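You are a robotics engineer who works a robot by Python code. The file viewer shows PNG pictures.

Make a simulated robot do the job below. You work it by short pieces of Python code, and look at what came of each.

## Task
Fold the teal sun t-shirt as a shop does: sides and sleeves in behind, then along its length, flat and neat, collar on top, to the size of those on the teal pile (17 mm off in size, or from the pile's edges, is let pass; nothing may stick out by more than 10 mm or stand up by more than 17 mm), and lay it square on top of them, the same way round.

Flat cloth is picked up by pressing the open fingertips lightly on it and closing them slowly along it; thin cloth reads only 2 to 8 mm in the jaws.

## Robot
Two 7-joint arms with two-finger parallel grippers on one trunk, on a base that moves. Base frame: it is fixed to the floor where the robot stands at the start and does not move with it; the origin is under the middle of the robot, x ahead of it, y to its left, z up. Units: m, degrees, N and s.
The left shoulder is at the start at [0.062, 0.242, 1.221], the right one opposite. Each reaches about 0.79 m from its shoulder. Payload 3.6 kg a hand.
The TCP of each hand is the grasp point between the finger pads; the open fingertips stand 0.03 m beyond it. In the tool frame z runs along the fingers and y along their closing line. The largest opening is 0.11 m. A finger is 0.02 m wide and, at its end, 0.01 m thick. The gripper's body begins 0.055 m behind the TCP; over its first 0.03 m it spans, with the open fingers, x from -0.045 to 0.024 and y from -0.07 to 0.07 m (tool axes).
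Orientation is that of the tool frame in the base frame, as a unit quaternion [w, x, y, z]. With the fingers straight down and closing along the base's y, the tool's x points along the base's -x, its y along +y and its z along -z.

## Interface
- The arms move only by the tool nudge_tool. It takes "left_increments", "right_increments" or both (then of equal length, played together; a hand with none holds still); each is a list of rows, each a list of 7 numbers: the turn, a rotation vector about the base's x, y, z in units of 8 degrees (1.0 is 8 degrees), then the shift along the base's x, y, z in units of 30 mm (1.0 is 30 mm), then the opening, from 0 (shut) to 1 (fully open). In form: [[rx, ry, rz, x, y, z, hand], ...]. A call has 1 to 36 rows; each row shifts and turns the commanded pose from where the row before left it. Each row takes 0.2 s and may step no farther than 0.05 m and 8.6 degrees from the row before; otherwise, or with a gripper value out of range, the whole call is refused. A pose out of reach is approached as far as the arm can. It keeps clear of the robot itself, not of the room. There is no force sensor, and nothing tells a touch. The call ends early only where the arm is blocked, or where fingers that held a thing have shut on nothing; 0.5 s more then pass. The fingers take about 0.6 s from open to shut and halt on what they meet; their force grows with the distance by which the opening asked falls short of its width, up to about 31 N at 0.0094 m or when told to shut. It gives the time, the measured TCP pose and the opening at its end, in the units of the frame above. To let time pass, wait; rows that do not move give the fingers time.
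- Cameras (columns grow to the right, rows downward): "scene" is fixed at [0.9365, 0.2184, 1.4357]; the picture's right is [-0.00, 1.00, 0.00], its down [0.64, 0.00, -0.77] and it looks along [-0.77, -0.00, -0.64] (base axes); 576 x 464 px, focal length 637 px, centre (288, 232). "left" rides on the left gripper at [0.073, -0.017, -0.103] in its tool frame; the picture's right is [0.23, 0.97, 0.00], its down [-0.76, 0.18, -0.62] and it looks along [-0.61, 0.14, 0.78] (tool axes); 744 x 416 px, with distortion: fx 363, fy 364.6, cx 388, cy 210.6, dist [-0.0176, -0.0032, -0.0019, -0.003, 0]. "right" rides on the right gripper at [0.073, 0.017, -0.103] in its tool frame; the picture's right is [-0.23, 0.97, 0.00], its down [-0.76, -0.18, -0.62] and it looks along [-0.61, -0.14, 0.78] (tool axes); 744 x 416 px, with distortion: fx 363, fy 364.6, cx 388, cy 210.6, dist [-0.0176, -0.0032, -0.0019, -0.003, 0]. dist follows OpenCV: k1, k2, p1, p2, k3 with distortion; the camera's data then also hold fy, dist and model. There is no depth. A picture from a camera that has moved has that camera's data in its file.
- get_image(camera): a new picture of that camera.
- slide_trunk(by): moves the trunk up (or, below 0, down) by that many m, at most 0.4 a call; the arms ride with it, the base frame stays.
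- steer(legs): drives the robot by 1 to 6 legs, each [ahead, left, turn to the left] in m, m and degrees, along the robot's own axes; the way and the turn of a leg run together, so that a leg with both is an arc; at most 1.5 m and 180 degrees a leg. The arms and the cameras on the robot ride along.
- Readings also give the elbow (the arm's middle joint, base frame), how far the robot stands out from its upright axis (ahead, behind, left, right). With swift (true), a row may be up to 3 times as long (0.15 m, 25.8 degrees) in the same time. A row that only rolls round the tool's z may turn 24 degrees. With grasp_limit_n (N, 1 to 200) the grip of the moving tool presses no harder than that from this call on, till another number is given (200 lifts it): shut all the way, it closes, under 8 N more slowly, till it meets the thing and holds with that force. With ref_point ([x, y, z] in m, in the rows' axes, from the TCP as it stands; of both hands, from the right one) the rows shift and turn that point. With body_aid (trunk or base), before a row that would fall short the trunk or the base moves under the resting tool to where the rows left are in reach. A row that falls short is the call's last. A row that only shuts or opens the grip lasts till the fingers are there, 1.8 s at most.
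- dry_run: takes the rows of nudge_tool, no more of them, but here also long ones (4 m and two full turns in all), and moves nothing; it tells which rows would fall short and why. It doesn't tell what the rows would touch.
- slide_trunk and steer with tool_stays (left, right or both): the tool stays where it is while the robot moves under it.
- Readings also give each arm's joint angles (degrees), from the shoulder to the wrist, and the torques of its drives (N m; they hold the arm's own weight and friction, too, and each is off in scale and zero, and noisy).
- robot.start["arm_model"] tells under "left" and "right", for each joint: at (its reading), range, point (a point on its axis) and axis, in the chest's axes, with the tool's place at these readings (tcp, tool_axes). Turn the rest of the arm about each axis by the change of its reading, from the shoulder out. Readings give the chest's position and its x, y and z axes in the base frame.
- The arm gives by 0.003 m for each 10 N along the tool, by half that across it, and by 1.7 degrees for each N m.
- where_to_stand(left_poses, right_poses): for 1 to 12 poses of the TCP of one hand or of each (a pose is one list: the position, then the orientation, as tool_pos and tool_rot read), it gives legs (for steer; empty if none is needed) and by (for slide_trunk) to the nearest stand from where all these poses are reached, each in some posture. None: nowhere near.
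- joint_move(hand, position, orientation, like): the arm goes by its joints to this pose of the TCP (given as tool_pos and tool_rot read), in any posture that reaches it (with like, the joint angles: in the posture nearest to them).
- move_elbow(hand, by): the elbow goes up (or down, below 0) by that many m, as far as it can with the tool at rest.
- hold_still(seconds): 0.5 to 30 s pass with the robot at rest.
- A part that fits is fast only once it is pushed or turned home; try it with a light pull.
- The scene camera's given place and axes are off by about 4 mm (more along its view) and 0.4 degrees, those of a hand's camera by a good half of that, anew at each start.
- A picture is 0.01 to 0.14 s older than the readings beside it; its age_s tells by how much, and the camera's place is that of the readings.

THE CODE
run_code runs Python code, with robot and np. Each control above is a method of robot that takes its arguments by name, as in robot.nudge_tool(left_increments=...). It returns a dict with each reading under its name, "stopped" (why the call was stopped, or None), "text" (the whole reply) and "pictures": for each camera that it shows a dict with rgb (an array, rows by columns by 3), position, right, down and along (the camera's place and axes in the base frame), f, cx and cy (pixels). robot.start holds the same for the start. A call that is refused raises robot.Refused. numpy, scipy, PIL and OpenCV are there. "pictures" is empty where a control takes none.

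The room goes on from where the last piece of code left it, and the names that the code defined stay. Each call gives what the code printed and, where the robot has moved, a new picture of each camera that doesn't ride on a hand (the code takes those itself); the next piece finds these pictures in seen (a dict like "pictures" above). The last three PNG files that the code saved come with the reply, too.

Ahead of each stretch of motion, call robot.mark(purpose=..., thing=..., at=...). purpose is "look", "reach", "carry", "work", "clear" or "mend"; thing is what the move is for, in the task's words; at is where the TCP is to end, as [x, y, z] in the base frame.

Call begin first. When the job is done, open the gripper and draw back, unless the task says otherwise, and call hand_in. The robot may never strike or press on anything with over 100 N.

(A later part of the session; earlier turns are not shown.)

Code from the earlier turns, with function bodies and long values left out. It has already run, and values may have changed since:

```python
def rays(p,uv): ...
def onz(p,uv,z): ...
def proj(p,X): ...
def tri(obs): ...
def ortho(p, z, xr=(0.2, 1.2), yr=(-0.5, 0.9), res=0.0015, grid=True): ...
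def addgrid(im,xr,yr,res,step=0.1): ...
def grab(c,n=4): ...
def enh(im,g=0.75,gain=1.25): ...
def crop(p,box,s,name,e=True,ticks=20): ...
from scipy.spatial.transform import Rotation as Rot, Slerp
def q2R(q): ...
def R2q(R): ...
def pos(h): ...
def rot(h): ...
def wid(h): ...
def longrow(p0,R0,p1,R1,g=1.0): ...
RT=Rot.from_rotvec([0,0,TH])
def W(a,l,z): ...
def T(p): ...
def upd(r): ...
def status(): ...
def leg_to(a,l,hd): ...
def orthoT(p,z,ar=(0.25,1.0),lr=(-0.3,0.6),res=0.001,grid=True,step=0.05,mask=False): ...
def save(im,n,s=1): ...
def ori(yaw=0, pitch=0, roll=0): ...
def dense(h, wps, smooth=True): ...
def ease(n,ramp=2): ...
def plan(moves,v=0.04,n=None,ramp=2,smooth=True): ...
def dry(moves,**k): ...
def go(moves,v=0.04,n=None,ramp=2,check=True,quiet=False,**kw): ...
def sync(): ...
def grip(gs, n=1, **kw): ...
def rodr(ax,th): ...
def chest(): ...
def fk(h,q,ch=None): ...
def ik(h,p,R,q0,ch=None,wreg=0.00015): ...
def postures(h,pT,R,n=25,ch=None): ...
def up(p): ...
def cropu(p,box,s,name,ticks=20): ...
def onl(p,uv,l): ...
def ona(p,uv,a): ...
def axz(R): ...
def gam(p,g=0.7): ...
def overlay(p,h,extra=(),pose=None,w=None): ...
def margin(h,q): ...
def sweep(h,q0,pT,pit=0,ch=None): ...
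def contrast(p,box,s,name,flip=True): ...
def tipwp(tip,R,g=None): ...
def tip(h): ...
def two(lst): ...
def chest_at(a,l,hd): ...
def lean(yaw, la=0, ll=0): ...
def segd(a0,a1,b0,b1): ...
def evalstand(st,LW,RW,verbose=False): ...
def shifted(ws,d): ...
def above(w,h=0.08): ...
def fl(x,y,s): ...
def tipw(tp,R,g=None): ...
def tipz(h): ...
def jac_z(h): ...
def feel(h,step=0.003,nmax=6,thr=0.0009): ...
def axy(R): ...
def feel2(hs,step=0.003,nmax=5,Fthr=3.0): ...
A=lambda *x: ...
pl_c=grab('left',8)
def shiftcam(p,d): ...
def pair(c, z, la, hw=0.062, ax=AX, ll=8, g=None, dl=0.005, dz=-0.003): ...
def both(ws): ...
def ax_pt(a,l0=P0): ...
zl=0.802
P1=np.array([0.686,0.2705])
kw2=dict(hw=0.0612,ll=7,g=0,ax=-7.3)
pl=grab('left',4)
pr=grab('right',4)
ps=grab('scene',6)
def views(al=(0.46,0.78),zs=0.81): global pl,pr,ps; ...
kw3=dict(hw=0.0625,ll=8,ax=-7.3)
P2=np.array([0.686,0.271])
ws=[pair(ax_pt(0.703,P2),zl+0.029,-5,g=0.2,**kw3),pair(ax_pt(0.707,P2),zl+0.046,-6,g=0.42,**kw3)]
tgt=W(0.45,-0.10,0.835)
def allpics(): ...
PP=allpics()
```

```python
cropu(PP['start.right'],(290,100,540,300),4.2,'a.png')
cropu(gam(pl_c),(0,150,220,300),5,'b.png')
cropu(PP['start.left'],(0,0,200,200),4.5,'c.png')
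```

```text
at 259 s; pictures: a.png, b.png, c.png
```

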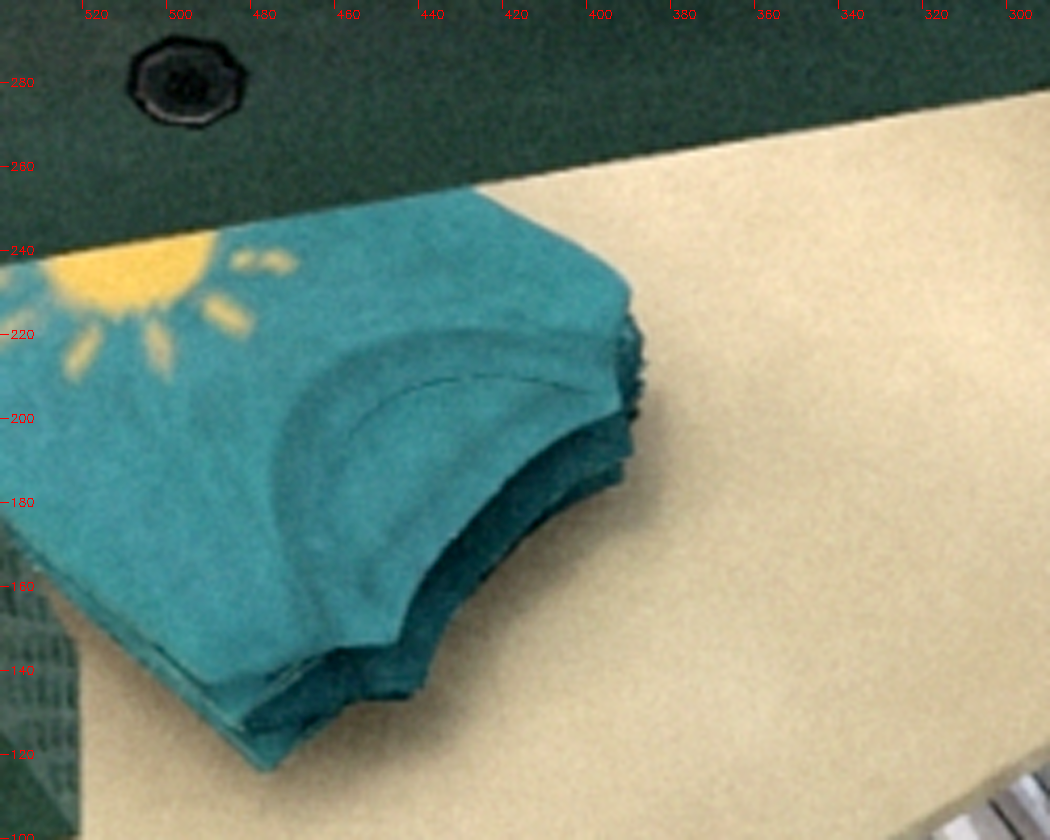

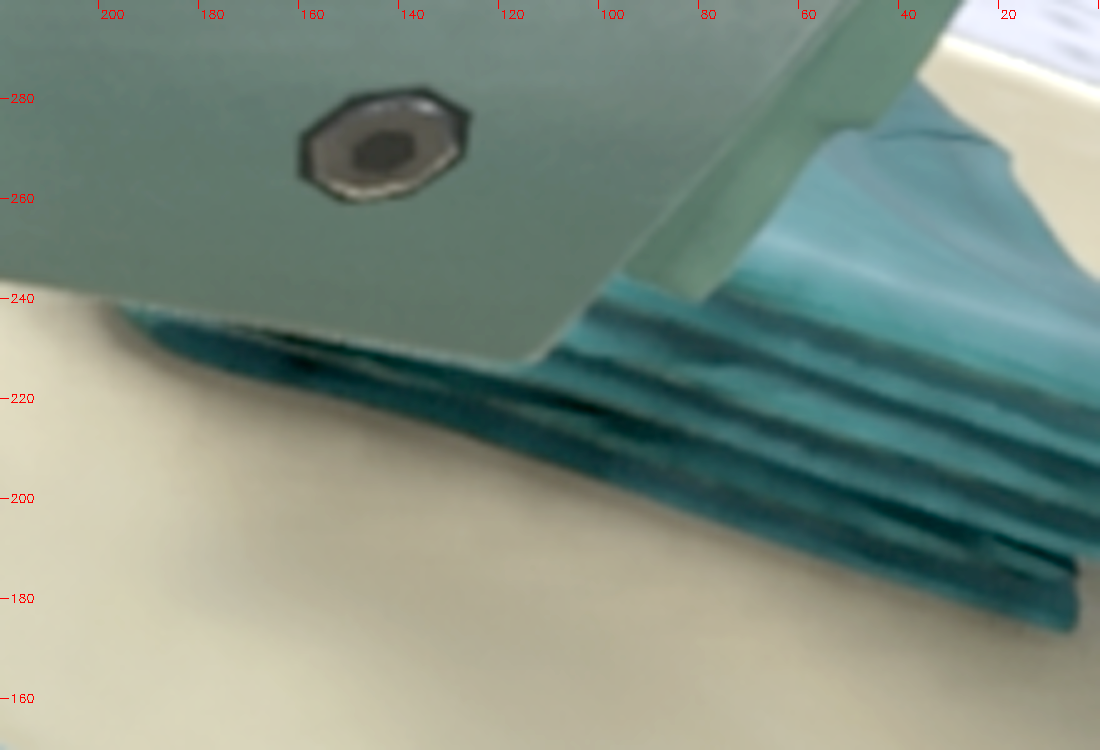

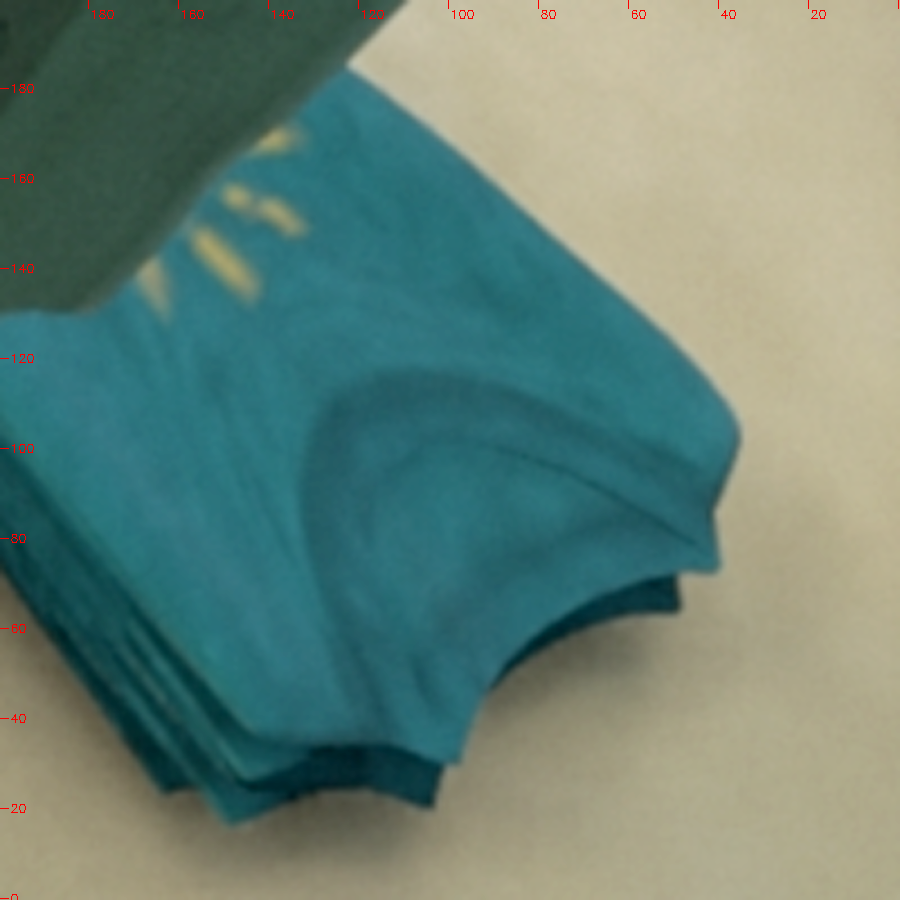

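```python
pl_d=grab('left',8);pr_d=grab('right',8)
contrast(pl_d,(330,40,480,280),4.5,'l.png');contrast(pr_d,(270,30,430,280),4.3,'r.png')
prs=shiftcam(pr_d,(-0.004,-0.005,0.003))
for nm,a,b in [('Lflap inner',A(420,189),A(367,222)),('Rflap inner',A(410,243),A(333,171))]:
    X,e=tri([(pl_d,a),(prs,b)]);print(nm,T(X).round(4),e)
```

```text
Lflap inner [0.7317 0.2801 0.8103] [array([-2.6, -1. ]), array([-2.3,  0.9])]
Rflap inner [0.7325 0.2324 0.8118] [array([-2.3, -1. ]), array([-2.9,  1.2])]
at 259 s; pictures: l.png, r.png
```

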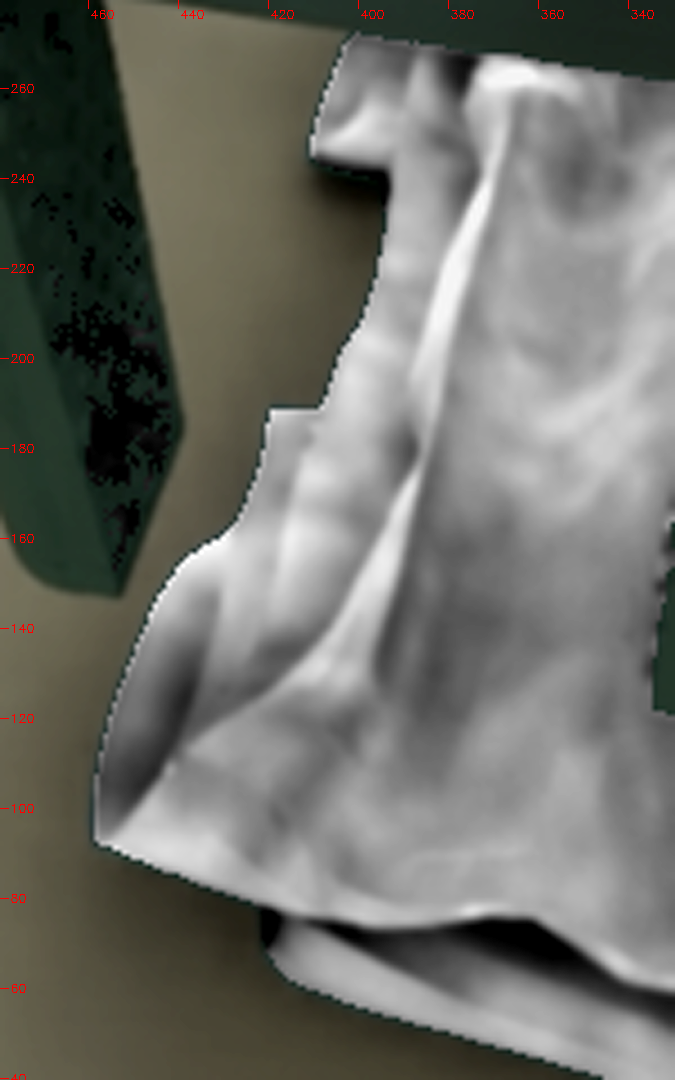

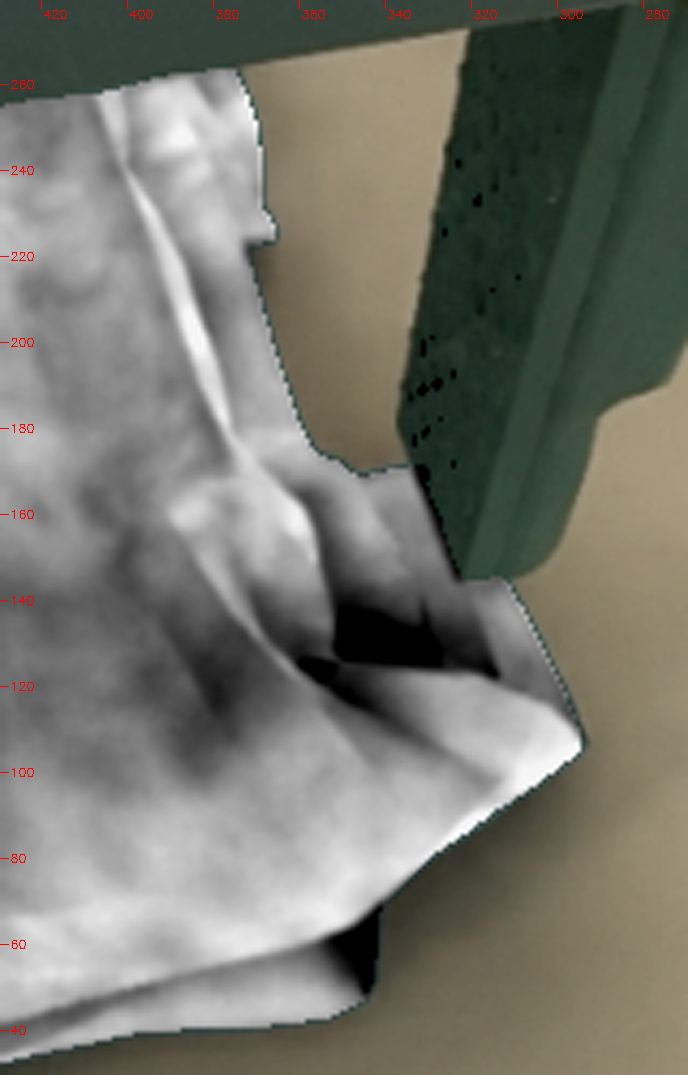

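```python
Rz7=RT*Rot.from_euler('z',-7.5,degrees=True)*RT.inv()
RLh=Rz7*lean(-90,-1,-7);RRh=Rz7*lean(90,-2,7)
mv={'left':[tipw((0.724,0.3355,0.835),RLh,0.38),tipw((0.729,0.336,0.8155),RLh,0.35)],'right':[tipw((0.712,0.204,0.832),RRh,0.40),tipw((0.7155,0.2025,0.812),RRh,0.38)]}
robot.mark(purpose='mend',thing='teal sun t-shirt, hem',at=W(*mv['left'][-1][0]).tolist())
r=go(mv,v=0.01)
pl=grab('left',4);pr=grab('right',4)
cropu(pr,(230,20,560,270),3,'r.png');cropu(gam(pl),(230,20,560,270),3,'l.png')
```

```text
dry 7 rows: every row is in reach
left err mm [-0.5  0.1  0.1] deg 0.2
right err mm [ 0.2  0.2 -0.5] deg 0.2
left T [0.7295 0.3397 0.8454] w 0.0391 z [-0.03 -0.12 -0.99] y [ 0.99 -0.13 -0.02] q [90.6, 0.2, -73.6, 32.0, 109.4, -104.5, -34.5] elb [0.47 0.48 1.05]
right T [0.7163 0.199  0.8413] w 0.0428 z [-0.02  0.13 -0.99] y [-0.99  0.13  0.04] q [89.2, 5.6, -75.7, 43.8, 110.2, -103.4, -13.9] elb [0.47 0.03 1.04]
base [0.069 0.268] -0.1 chest [0.147 0.269 1.115] trunk [-0.227, 0.536] stopped None t 261.0
at 262 s; pictures: scene, r.png, l.png
```

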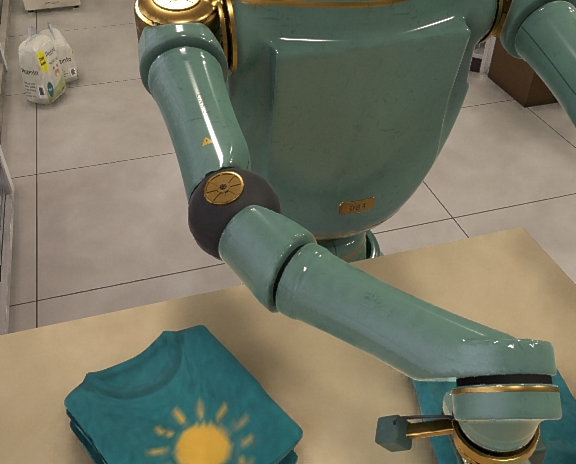

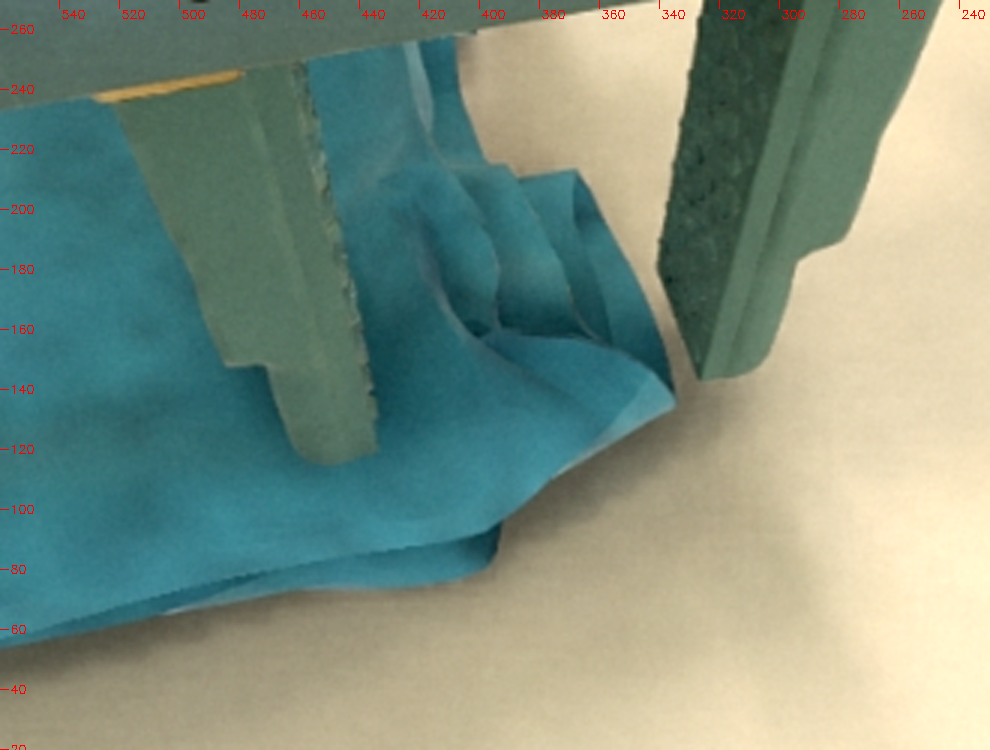

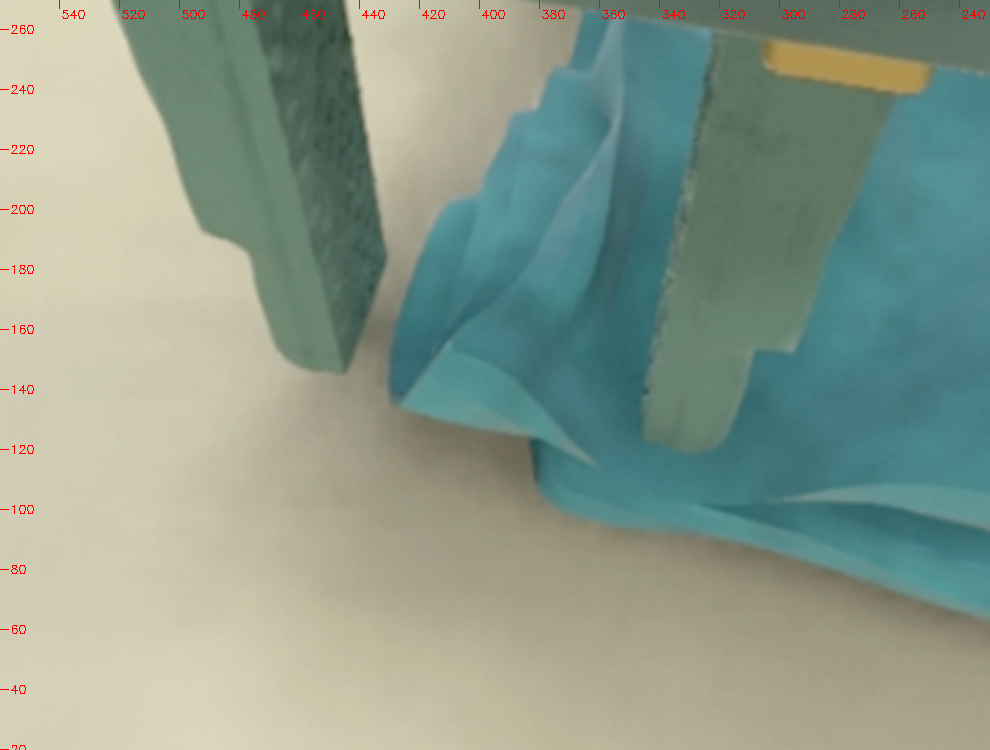

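```python
u7=np.array([np.cos(np.radians(-7.5)),np.sin(np.radians(-7.5)),0])
tl=np.array((0.729,0.336,0.8115));tr=np.array((0.7155,0.2025,0.808))
robot.mark(purpose='mend',thing='teal sun t-shirt, hem',at=W(*tipw(tl-0.016*u7,RLh)[0]).tolist())
r=go({'left':[tipw(tl,RLh,0.35)],'right':[tipw(tr,RRh,0.38)]},n=2,ramp=0,check=False,quiet=True)
r=go({'left':[tipw(tl-0.0155*u7+[0,0,0.0005],RLh,0.05)],'right':[tipw(tr-0.017*u7+[0,0,0.0005],RRh,0.05)]},n=6,ramp=0,check=False,quiet=True)
grip({'left':0,'right':0})
pl=grab('left',4);pr=grab('right',4)
cropu(pr,(230,20,560,270),3,'r.png');cropu(gam(pl),(230,20,560,270),3,'l.png');status()
```

```text
grip {'left': 0.0037, 'right': 0.0035} None
left T [0.7154 0.3423 0.8415] w 0.0037 z [-0.04 -0.12 -0.99] y [ 0.99 -0.13 -0.02] q [88.8, 5.1, -74.0, 42.8, 110.0, -105.6, -28.3] elb [0.47 0.51 1.04]
right T [0.6988 0.201  0.8382] w 0.0035 z [-0.02  0.12 -0.99] y [-0.99  0.13  0.04] q [87.9, 9.3, -76.5, 53.1, 110.3, -103.7, -8.2] elb [0.47 0.01 1.04]
base [0.069 0.268] -0.1 chest [0.147 0.269 1.115] trunk [-0.227, 0.536] stopped None t 265.7
at 267 s; pictures: scene, r.png, l.png
```

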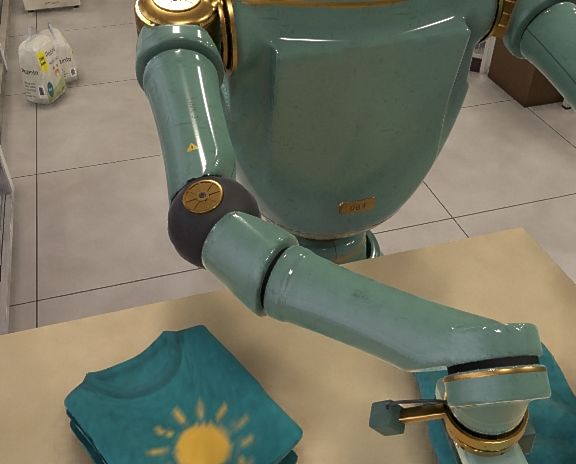

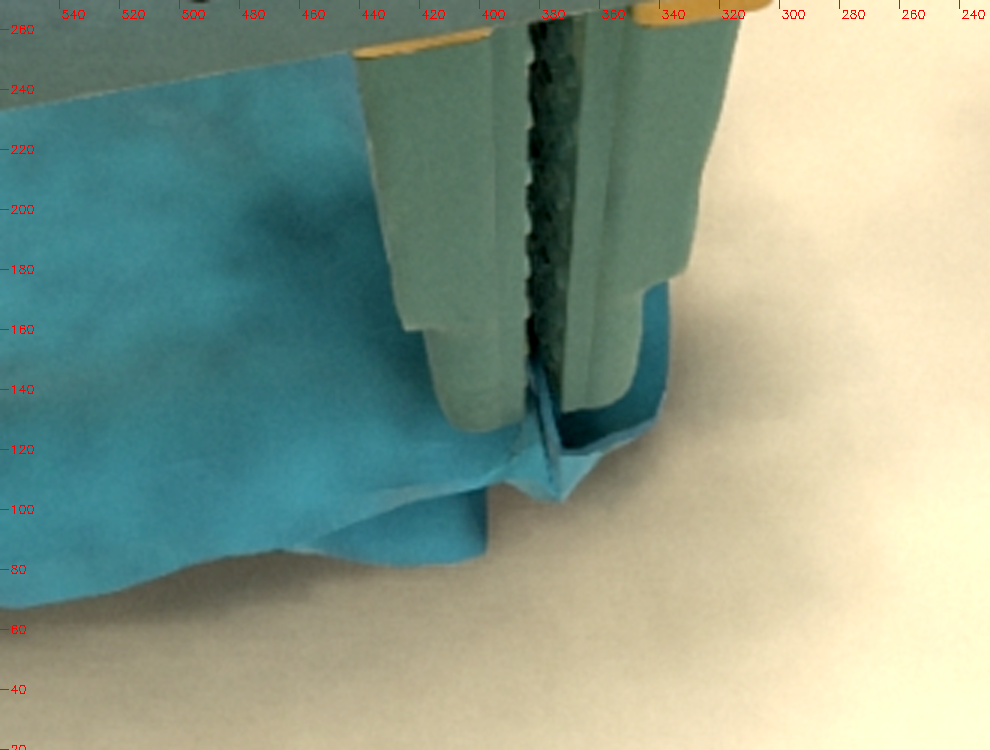

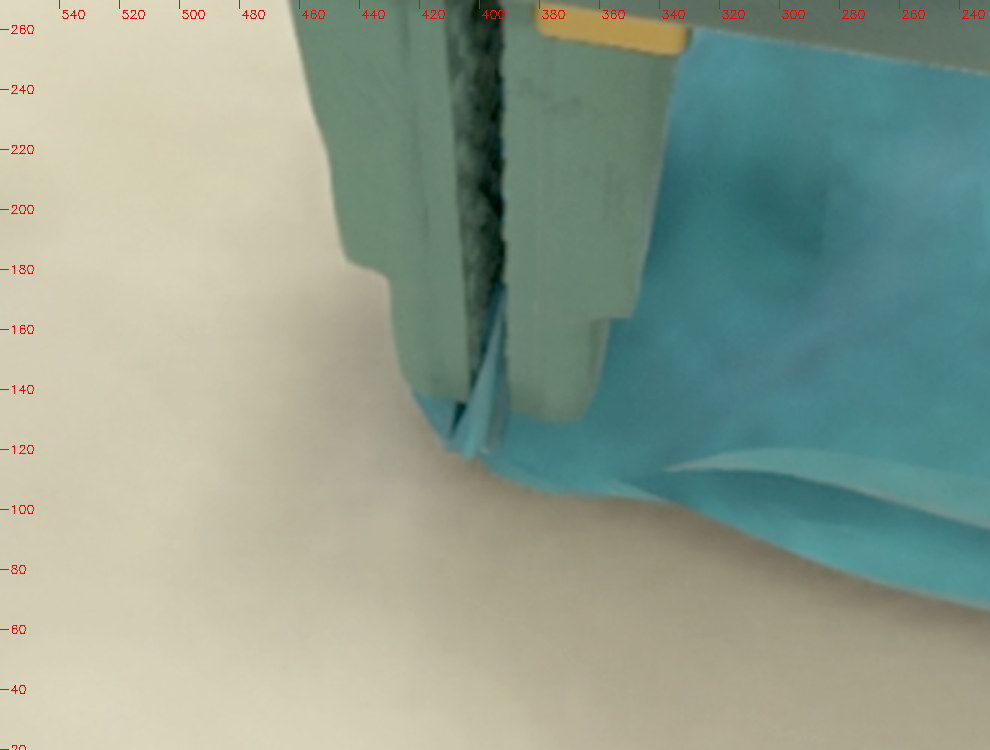

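```python
tl=tipz('left');tr=tipz('right');print(tl,tr)
d=np.array([-0.008,0.001,0.045])
robot.mark(purpose='mend',thing='teal sun t-shirt, lengthwise fold',at=W(*tipw(tl+d,RLh)[0]).tolist())
r=go({'left':[tipw(tl+d,RLh,0)],'right':[tipw(tr+d,RRh,0)]},v=0.012)
views();cropu(pr,(180,20,560,270),2.8,'r.png');cropu(gam(pl),(200,20,580,270),2.8,'l.png')
```

```text
[0.71430277 0.33874701 0.81172832] [0.69818066 0.20474411 0.80843949]
dry 6 rows: every row is in reach
left err mm [0.3 1.3 0.2] deg 0.2
right err mm [ 0.1 -0.2  0.2] deg 0.1
left T [0.7076 0.3446 0.8867] w 0.0037 z [-0.04 -0.12 -0.99] y [ 0.99 -0.13 -0.02] q [92.0, 8.6, -73.2, 50.6, 115.4, -112.3, -20.6] elb [0.47 0.53 1.06]
right T [0.6909 0.2018 0.8834] w 0.0035 z [-0.02  0.12 -0.99] y [-0.99  0.13  0.04] q [91.8, 11.7, -76.2, 59.2, 116.0, -109.3, -1.5] elb [ 0.47 -0.01  1.06]
base [0.069 0.268] -0.1 chest [0.147 0.269 1.115] trunk [-0.227, 0.536] stopped None t 268.6
at 269 s; pictures: scene, o.png, r.png, l.png
```

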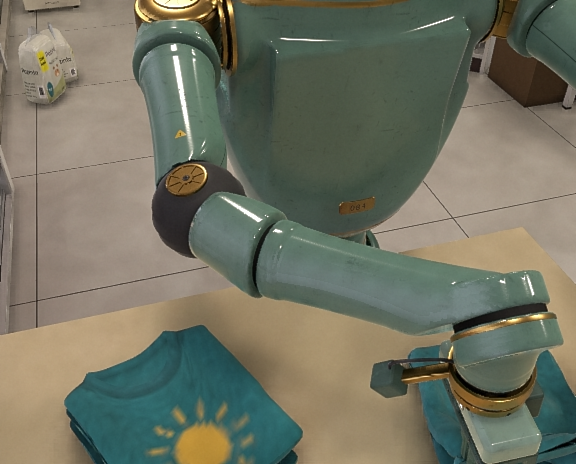

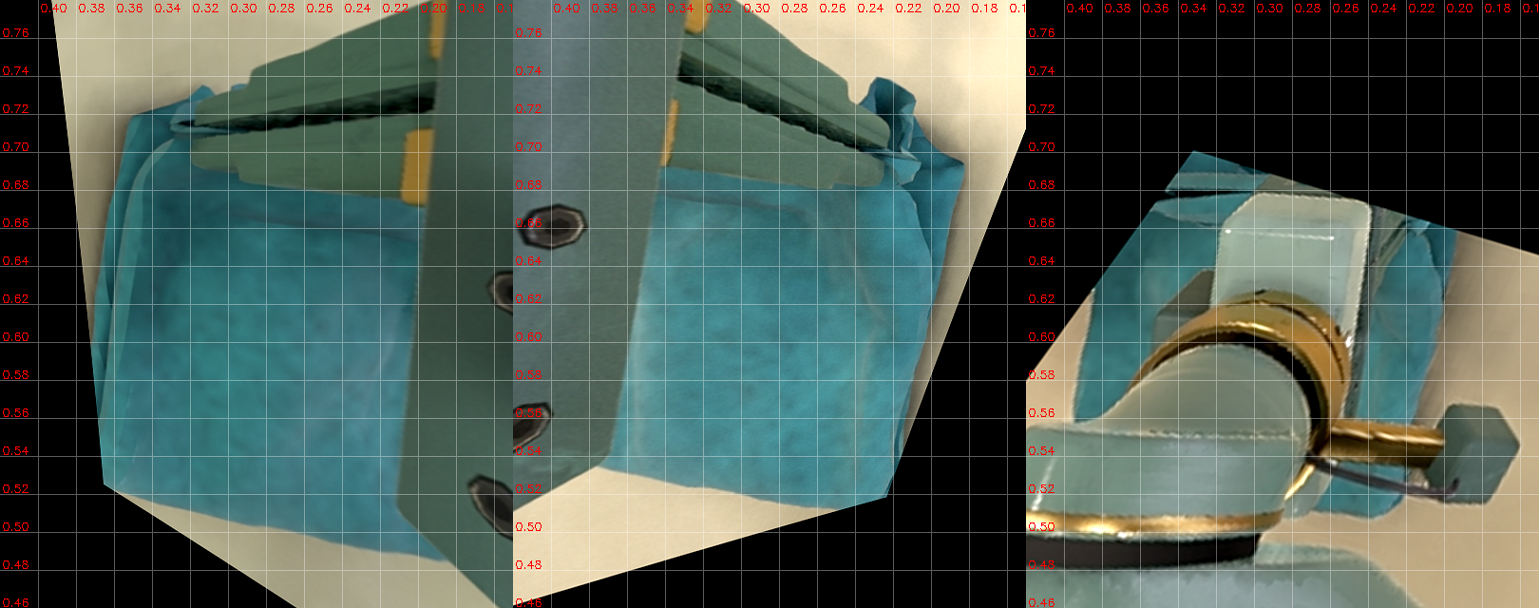

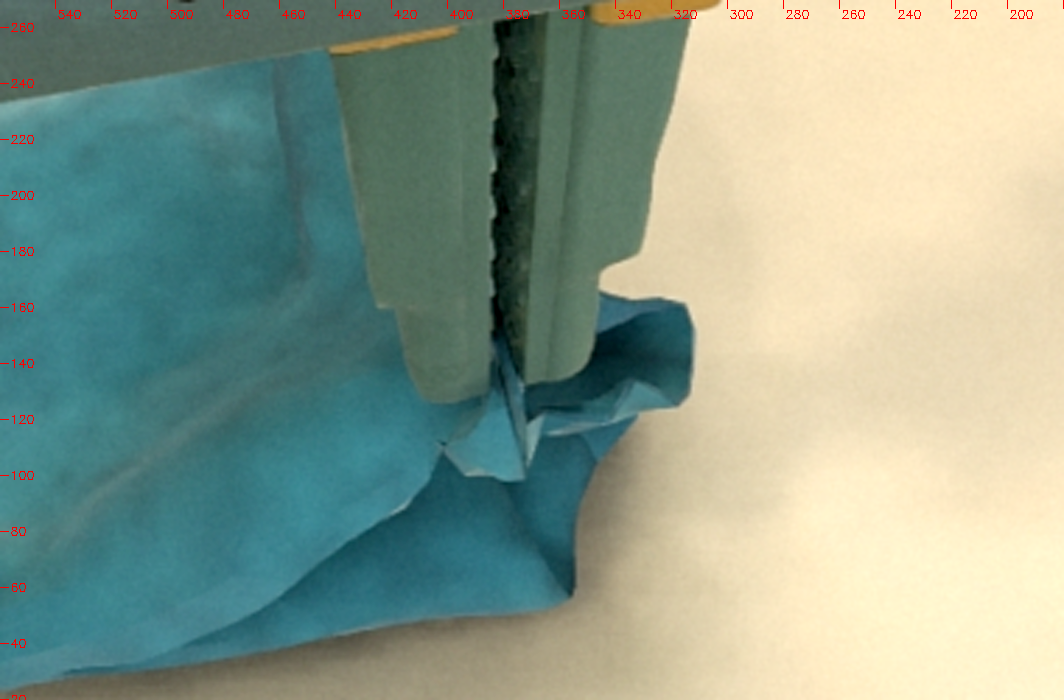

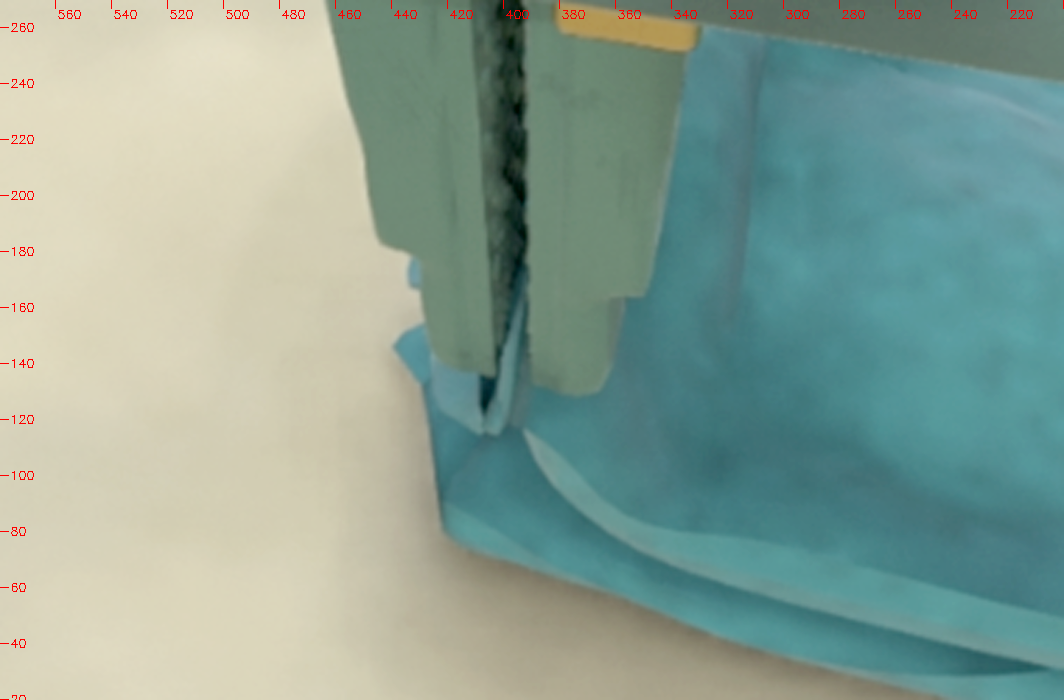

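```python
tl0=tipz('left');tr0=tipz('right');s0=(tl0[0]+tr0[0])/2;h0=tl0[2]-zl;print(s0,h0)
def pair2(s,h,la,dl=0):
    d=u7*(s-s0)/u7[0]+[0,dl,h-h0]
    return tipw(tl0+d,Rz7*lean(-90,la,-7),0),tipw(tr0+d,Rz7*lean(90,la,7),0)
ws=[pair2(0.665,0.118,-4),pair2(0.605,0.178,-3),pair2(0.535,0.203,1),pair2(0.475,0.196,5),pair2(0.445,0.180,6)]
robot.mark(purpose='mend',thing='teal sun t-shirt, lengthwise fold',at=W(*ws[-1][0][0]).tolist())
r=go(both(ws),v=0.022)
views();save(up(pr),'r.png',1.3);crop(gam(ps),(380,150,576,464),3.2,'s.png')
```

```text
0.6983916810372024 0.0549286710284993
dry 18 rows: every row is in reach
left err mm [ 0.1  0.9 -0.4] deg 0.2
right err mm [-0.2 -0.4  0.8] deg 0.1
left T [0.4506 0.3793 1.0112] w 0.0037 z [ 0.08 -0.14 -0.99] y [ 0.99 -0.12  0.1 ] q [109.7, 40.0, -77.6, 131.2, 136.3, -111.5, 31.5] elb [0.42 0.69 1.15]
right T [0.4331 0.2352 1.0091] w 0.0035 z [ 0.12  0.11 -0.99] y [-0.99  0.13 -0.1 ] q [115.3, 23.4, -83.3, 127.2, 132.1, -106.8, 56.1] elb [ 0.46 -0.07  1.18]
base [0.069 0.268] -0.1 chest [0.148 0.269 1.114] trunk [-0.227, 0.536] stopped None t 272.8
at 273 s; pictures: scene, o.png, r.png, s.png
```

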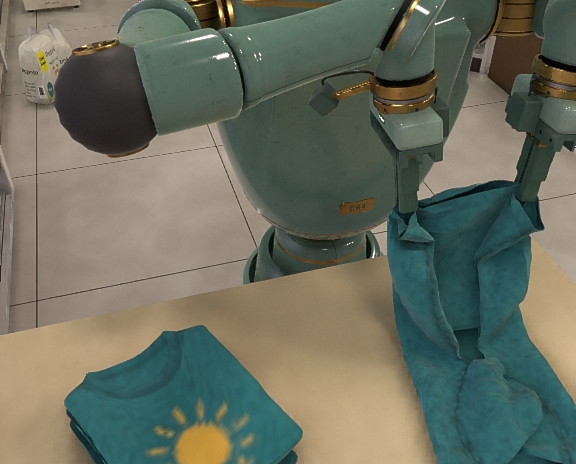

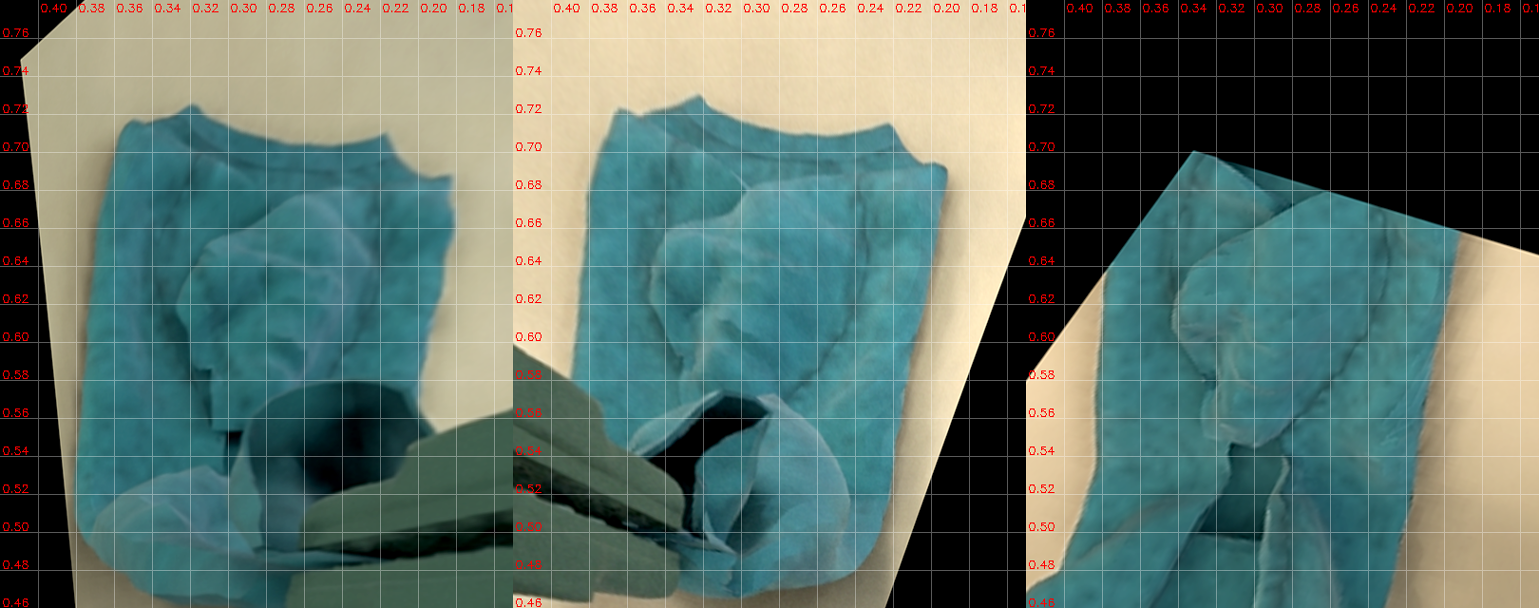

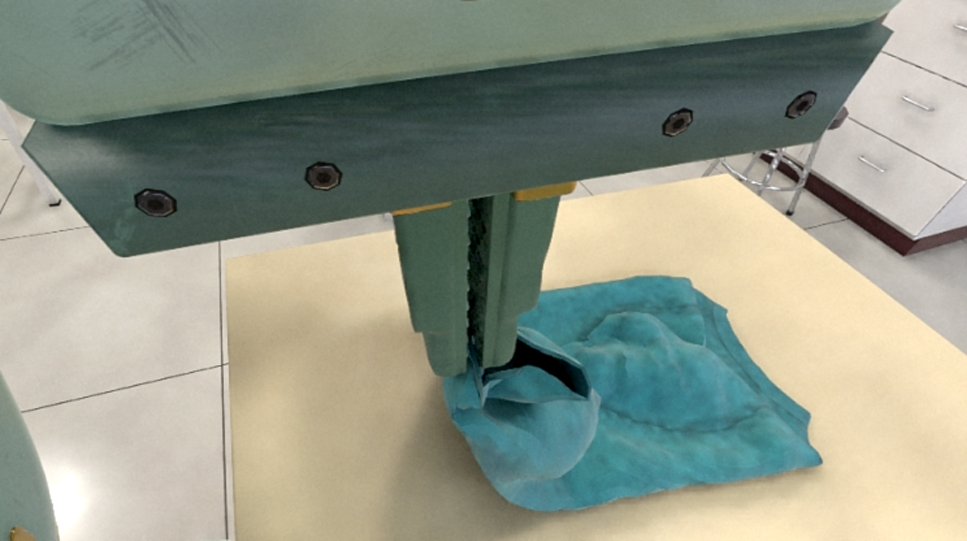

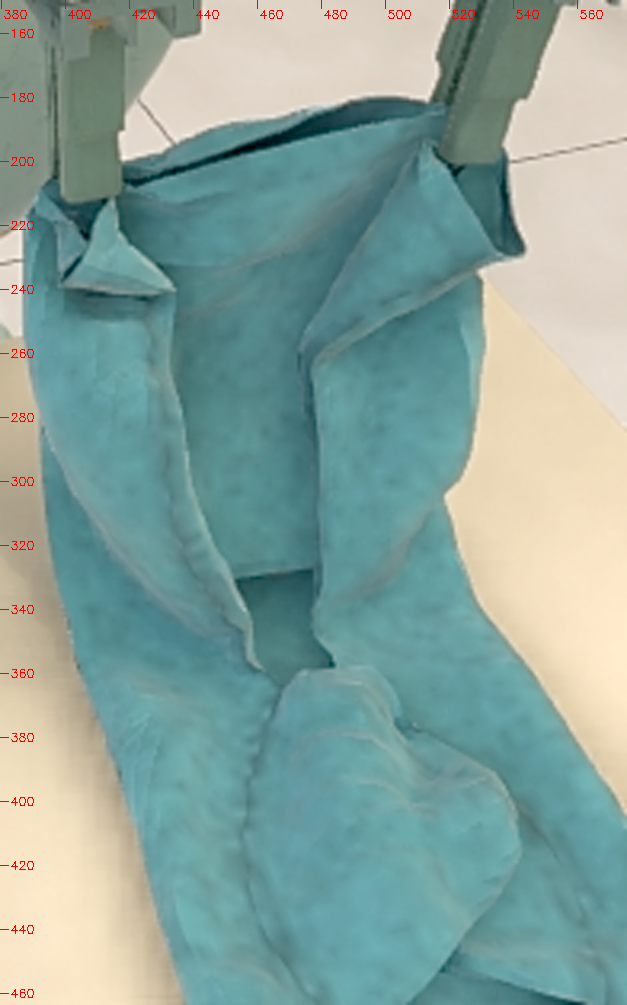

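```python
ws=[pair2(0.485,0.194,3,0.001),pair2(0.533,0.199,0,0.001),pair2(0.573,0.181,-3,0.001),pair2(0.603,0.146,-5,0.001)]
robot.mark(purpose='work',thing='teal sun t-shirt, lengthwise fold',at=W(*ws[-1][0][0]).tolist())
r=go(both(ws),v=0.016)
views();save(up(pr),'r.png',1.3);crop(gam(ps),(380,220,576,464),4.2,'s.png')
```

```text
dry 14 rows: every row is in reach
left err mm [ 0.3  0.4 -0.4] deg 0.4
right err mm [ 0.6 -0.4  0.2] deg 0.4
left T [0.6145 0.3582 0.9773] w 0.0037 z [-0.09 -0.11 -0.99] y [ 0.99 -0.14 -0.08] q [102.1, 23.5, -78.5, 83.5, 137.9, -121.6, 5.5] elb [0.46 0.61 1.11]
right T [0.5975 0.2147 0.9746] w 0.0035 z [-0.06  0.13 -0.99] y [-0.99  0.13  0.08] q [103.0, 21.1, -80.4, 87.4, 134.5, -115.5, 22.9] elb [ 0.47 -0.06  1.12]
base [0.069 0.268] -0.1 chest [0.148 0.269 1.113] trunk [-0.227, 0.536] stopped None t 276.4
at 277 s; pictures: scene, o.png, r.png, s.png
```

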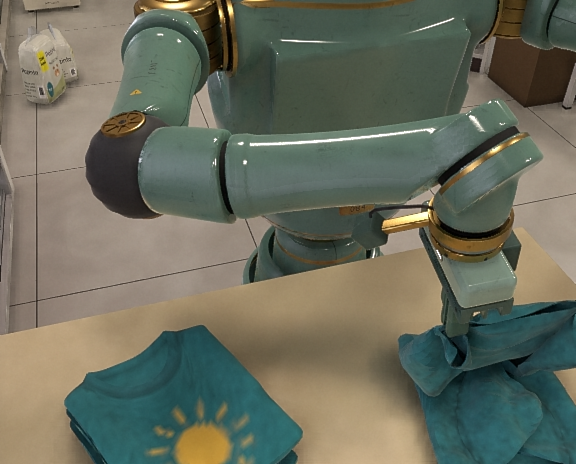

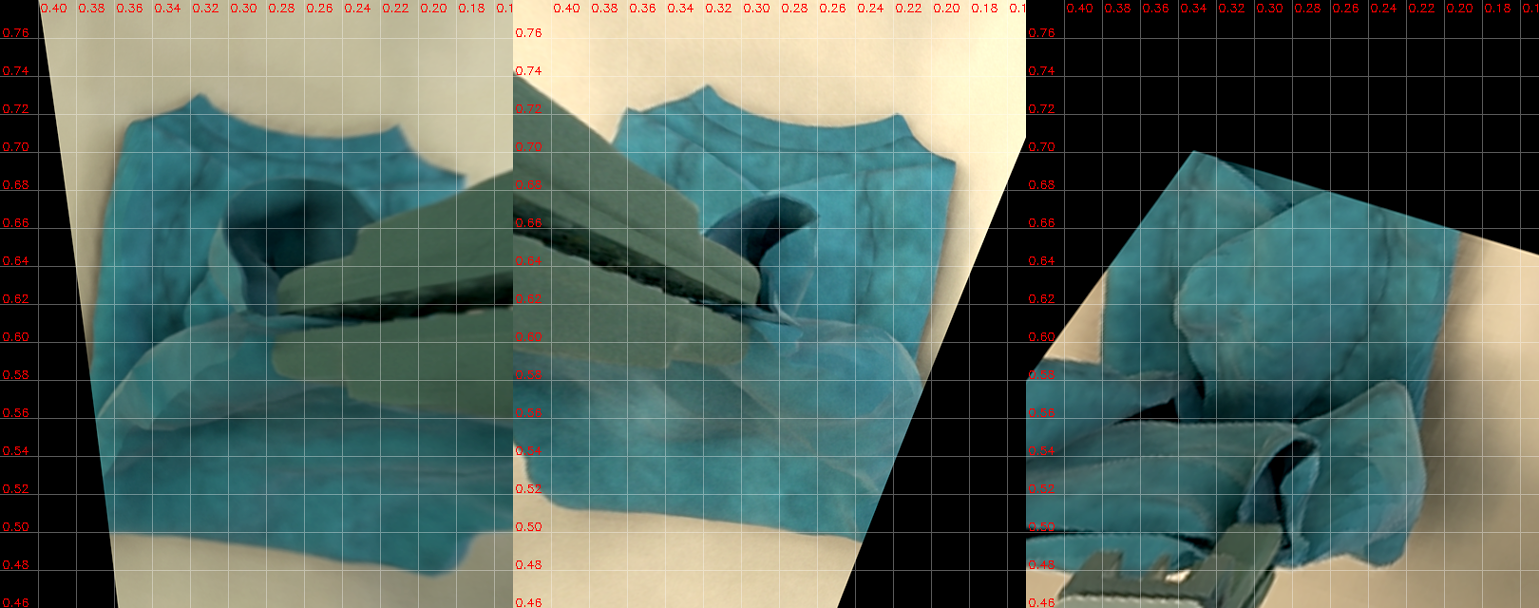

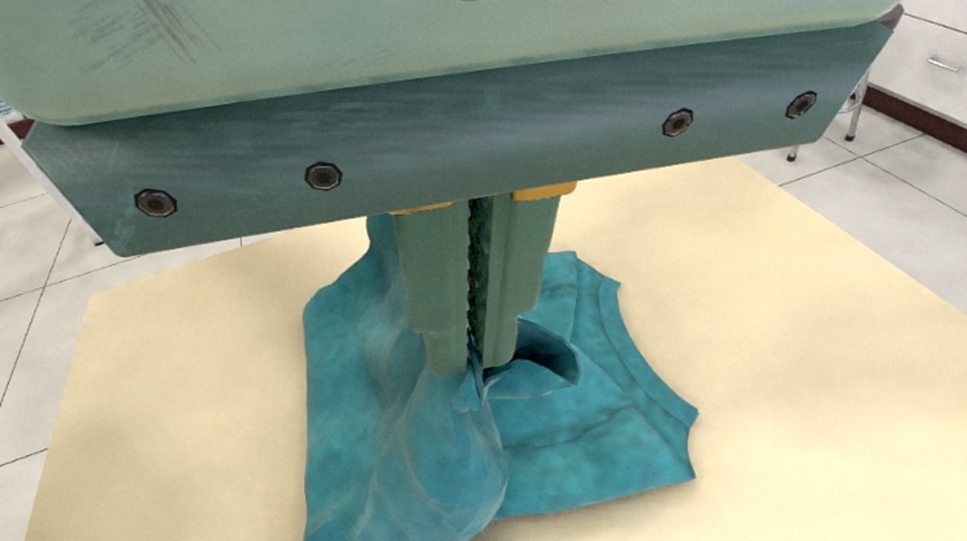

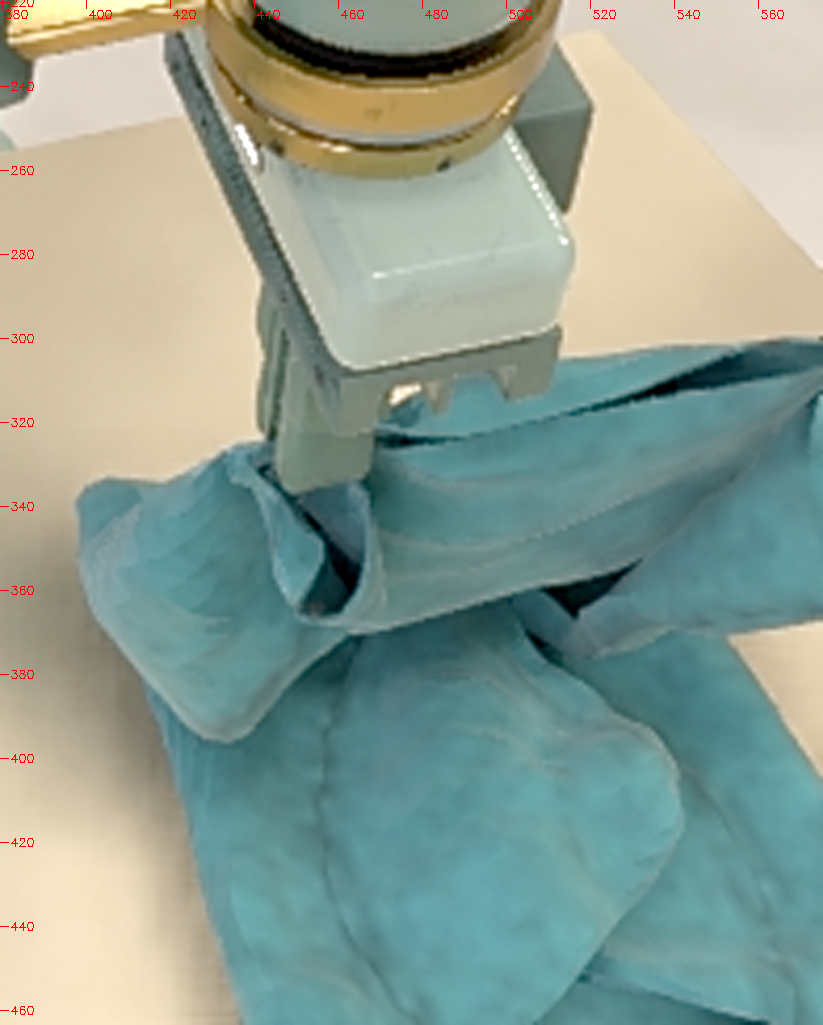

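```python
ws=[pair2(0.592,0.178,-3,0.002),pair2(0.588,0.190,-3,0.002)]
robot.mark(purpose='work',thing='teal sun t-shirt, lengthwise fold',at=W(*pair2(0.645,0.11,-6,0.002)[0][0]).tolist())
ws+=[pair2(0.618,0.162,-5,0.002),pair2(0.645,0.112,-6,0.002)]
r=go(both(ws),v=0.014)
views();save(up(pr),'r.png',1.3);crop(gam(ps),(380,220,576,464),4.2,'s.png')
```

```text
dry 13 rows: every row is in reach
left err mm [-0.   0.9 -0.3] deg 0.2
right err mm [ 0.6 -0.4  0.3] deg 0.1
left T [0.6567 0.3542 0.9433] w 0.0037 z [-0.12 -0.11 -0.99] y [ 0.99 -0.13 -0.1 ] q [98.5, 17.0, -77.8, 68.1, 133.0, -121.3, -4.4] elb [0.47 0.58 1.09]
right T [0.6401 0.2101 0.9406] w 0.0035 z [-0.09  0.13 -0.99] y [-0.99  0.12  0.1 ] q [98.9, 17.0, -79.8, 73.9, 130.7, -115.3, 12.9] elb [ 0.47 -0.04  1.09]
base [0.069 0.268] -0.1 chest [0.148 0.269 1.113] trunk [-0.227, 0.536] stopped None t 280.1
at 280 s; pictures: scene, o.png, r.png, s.png
```

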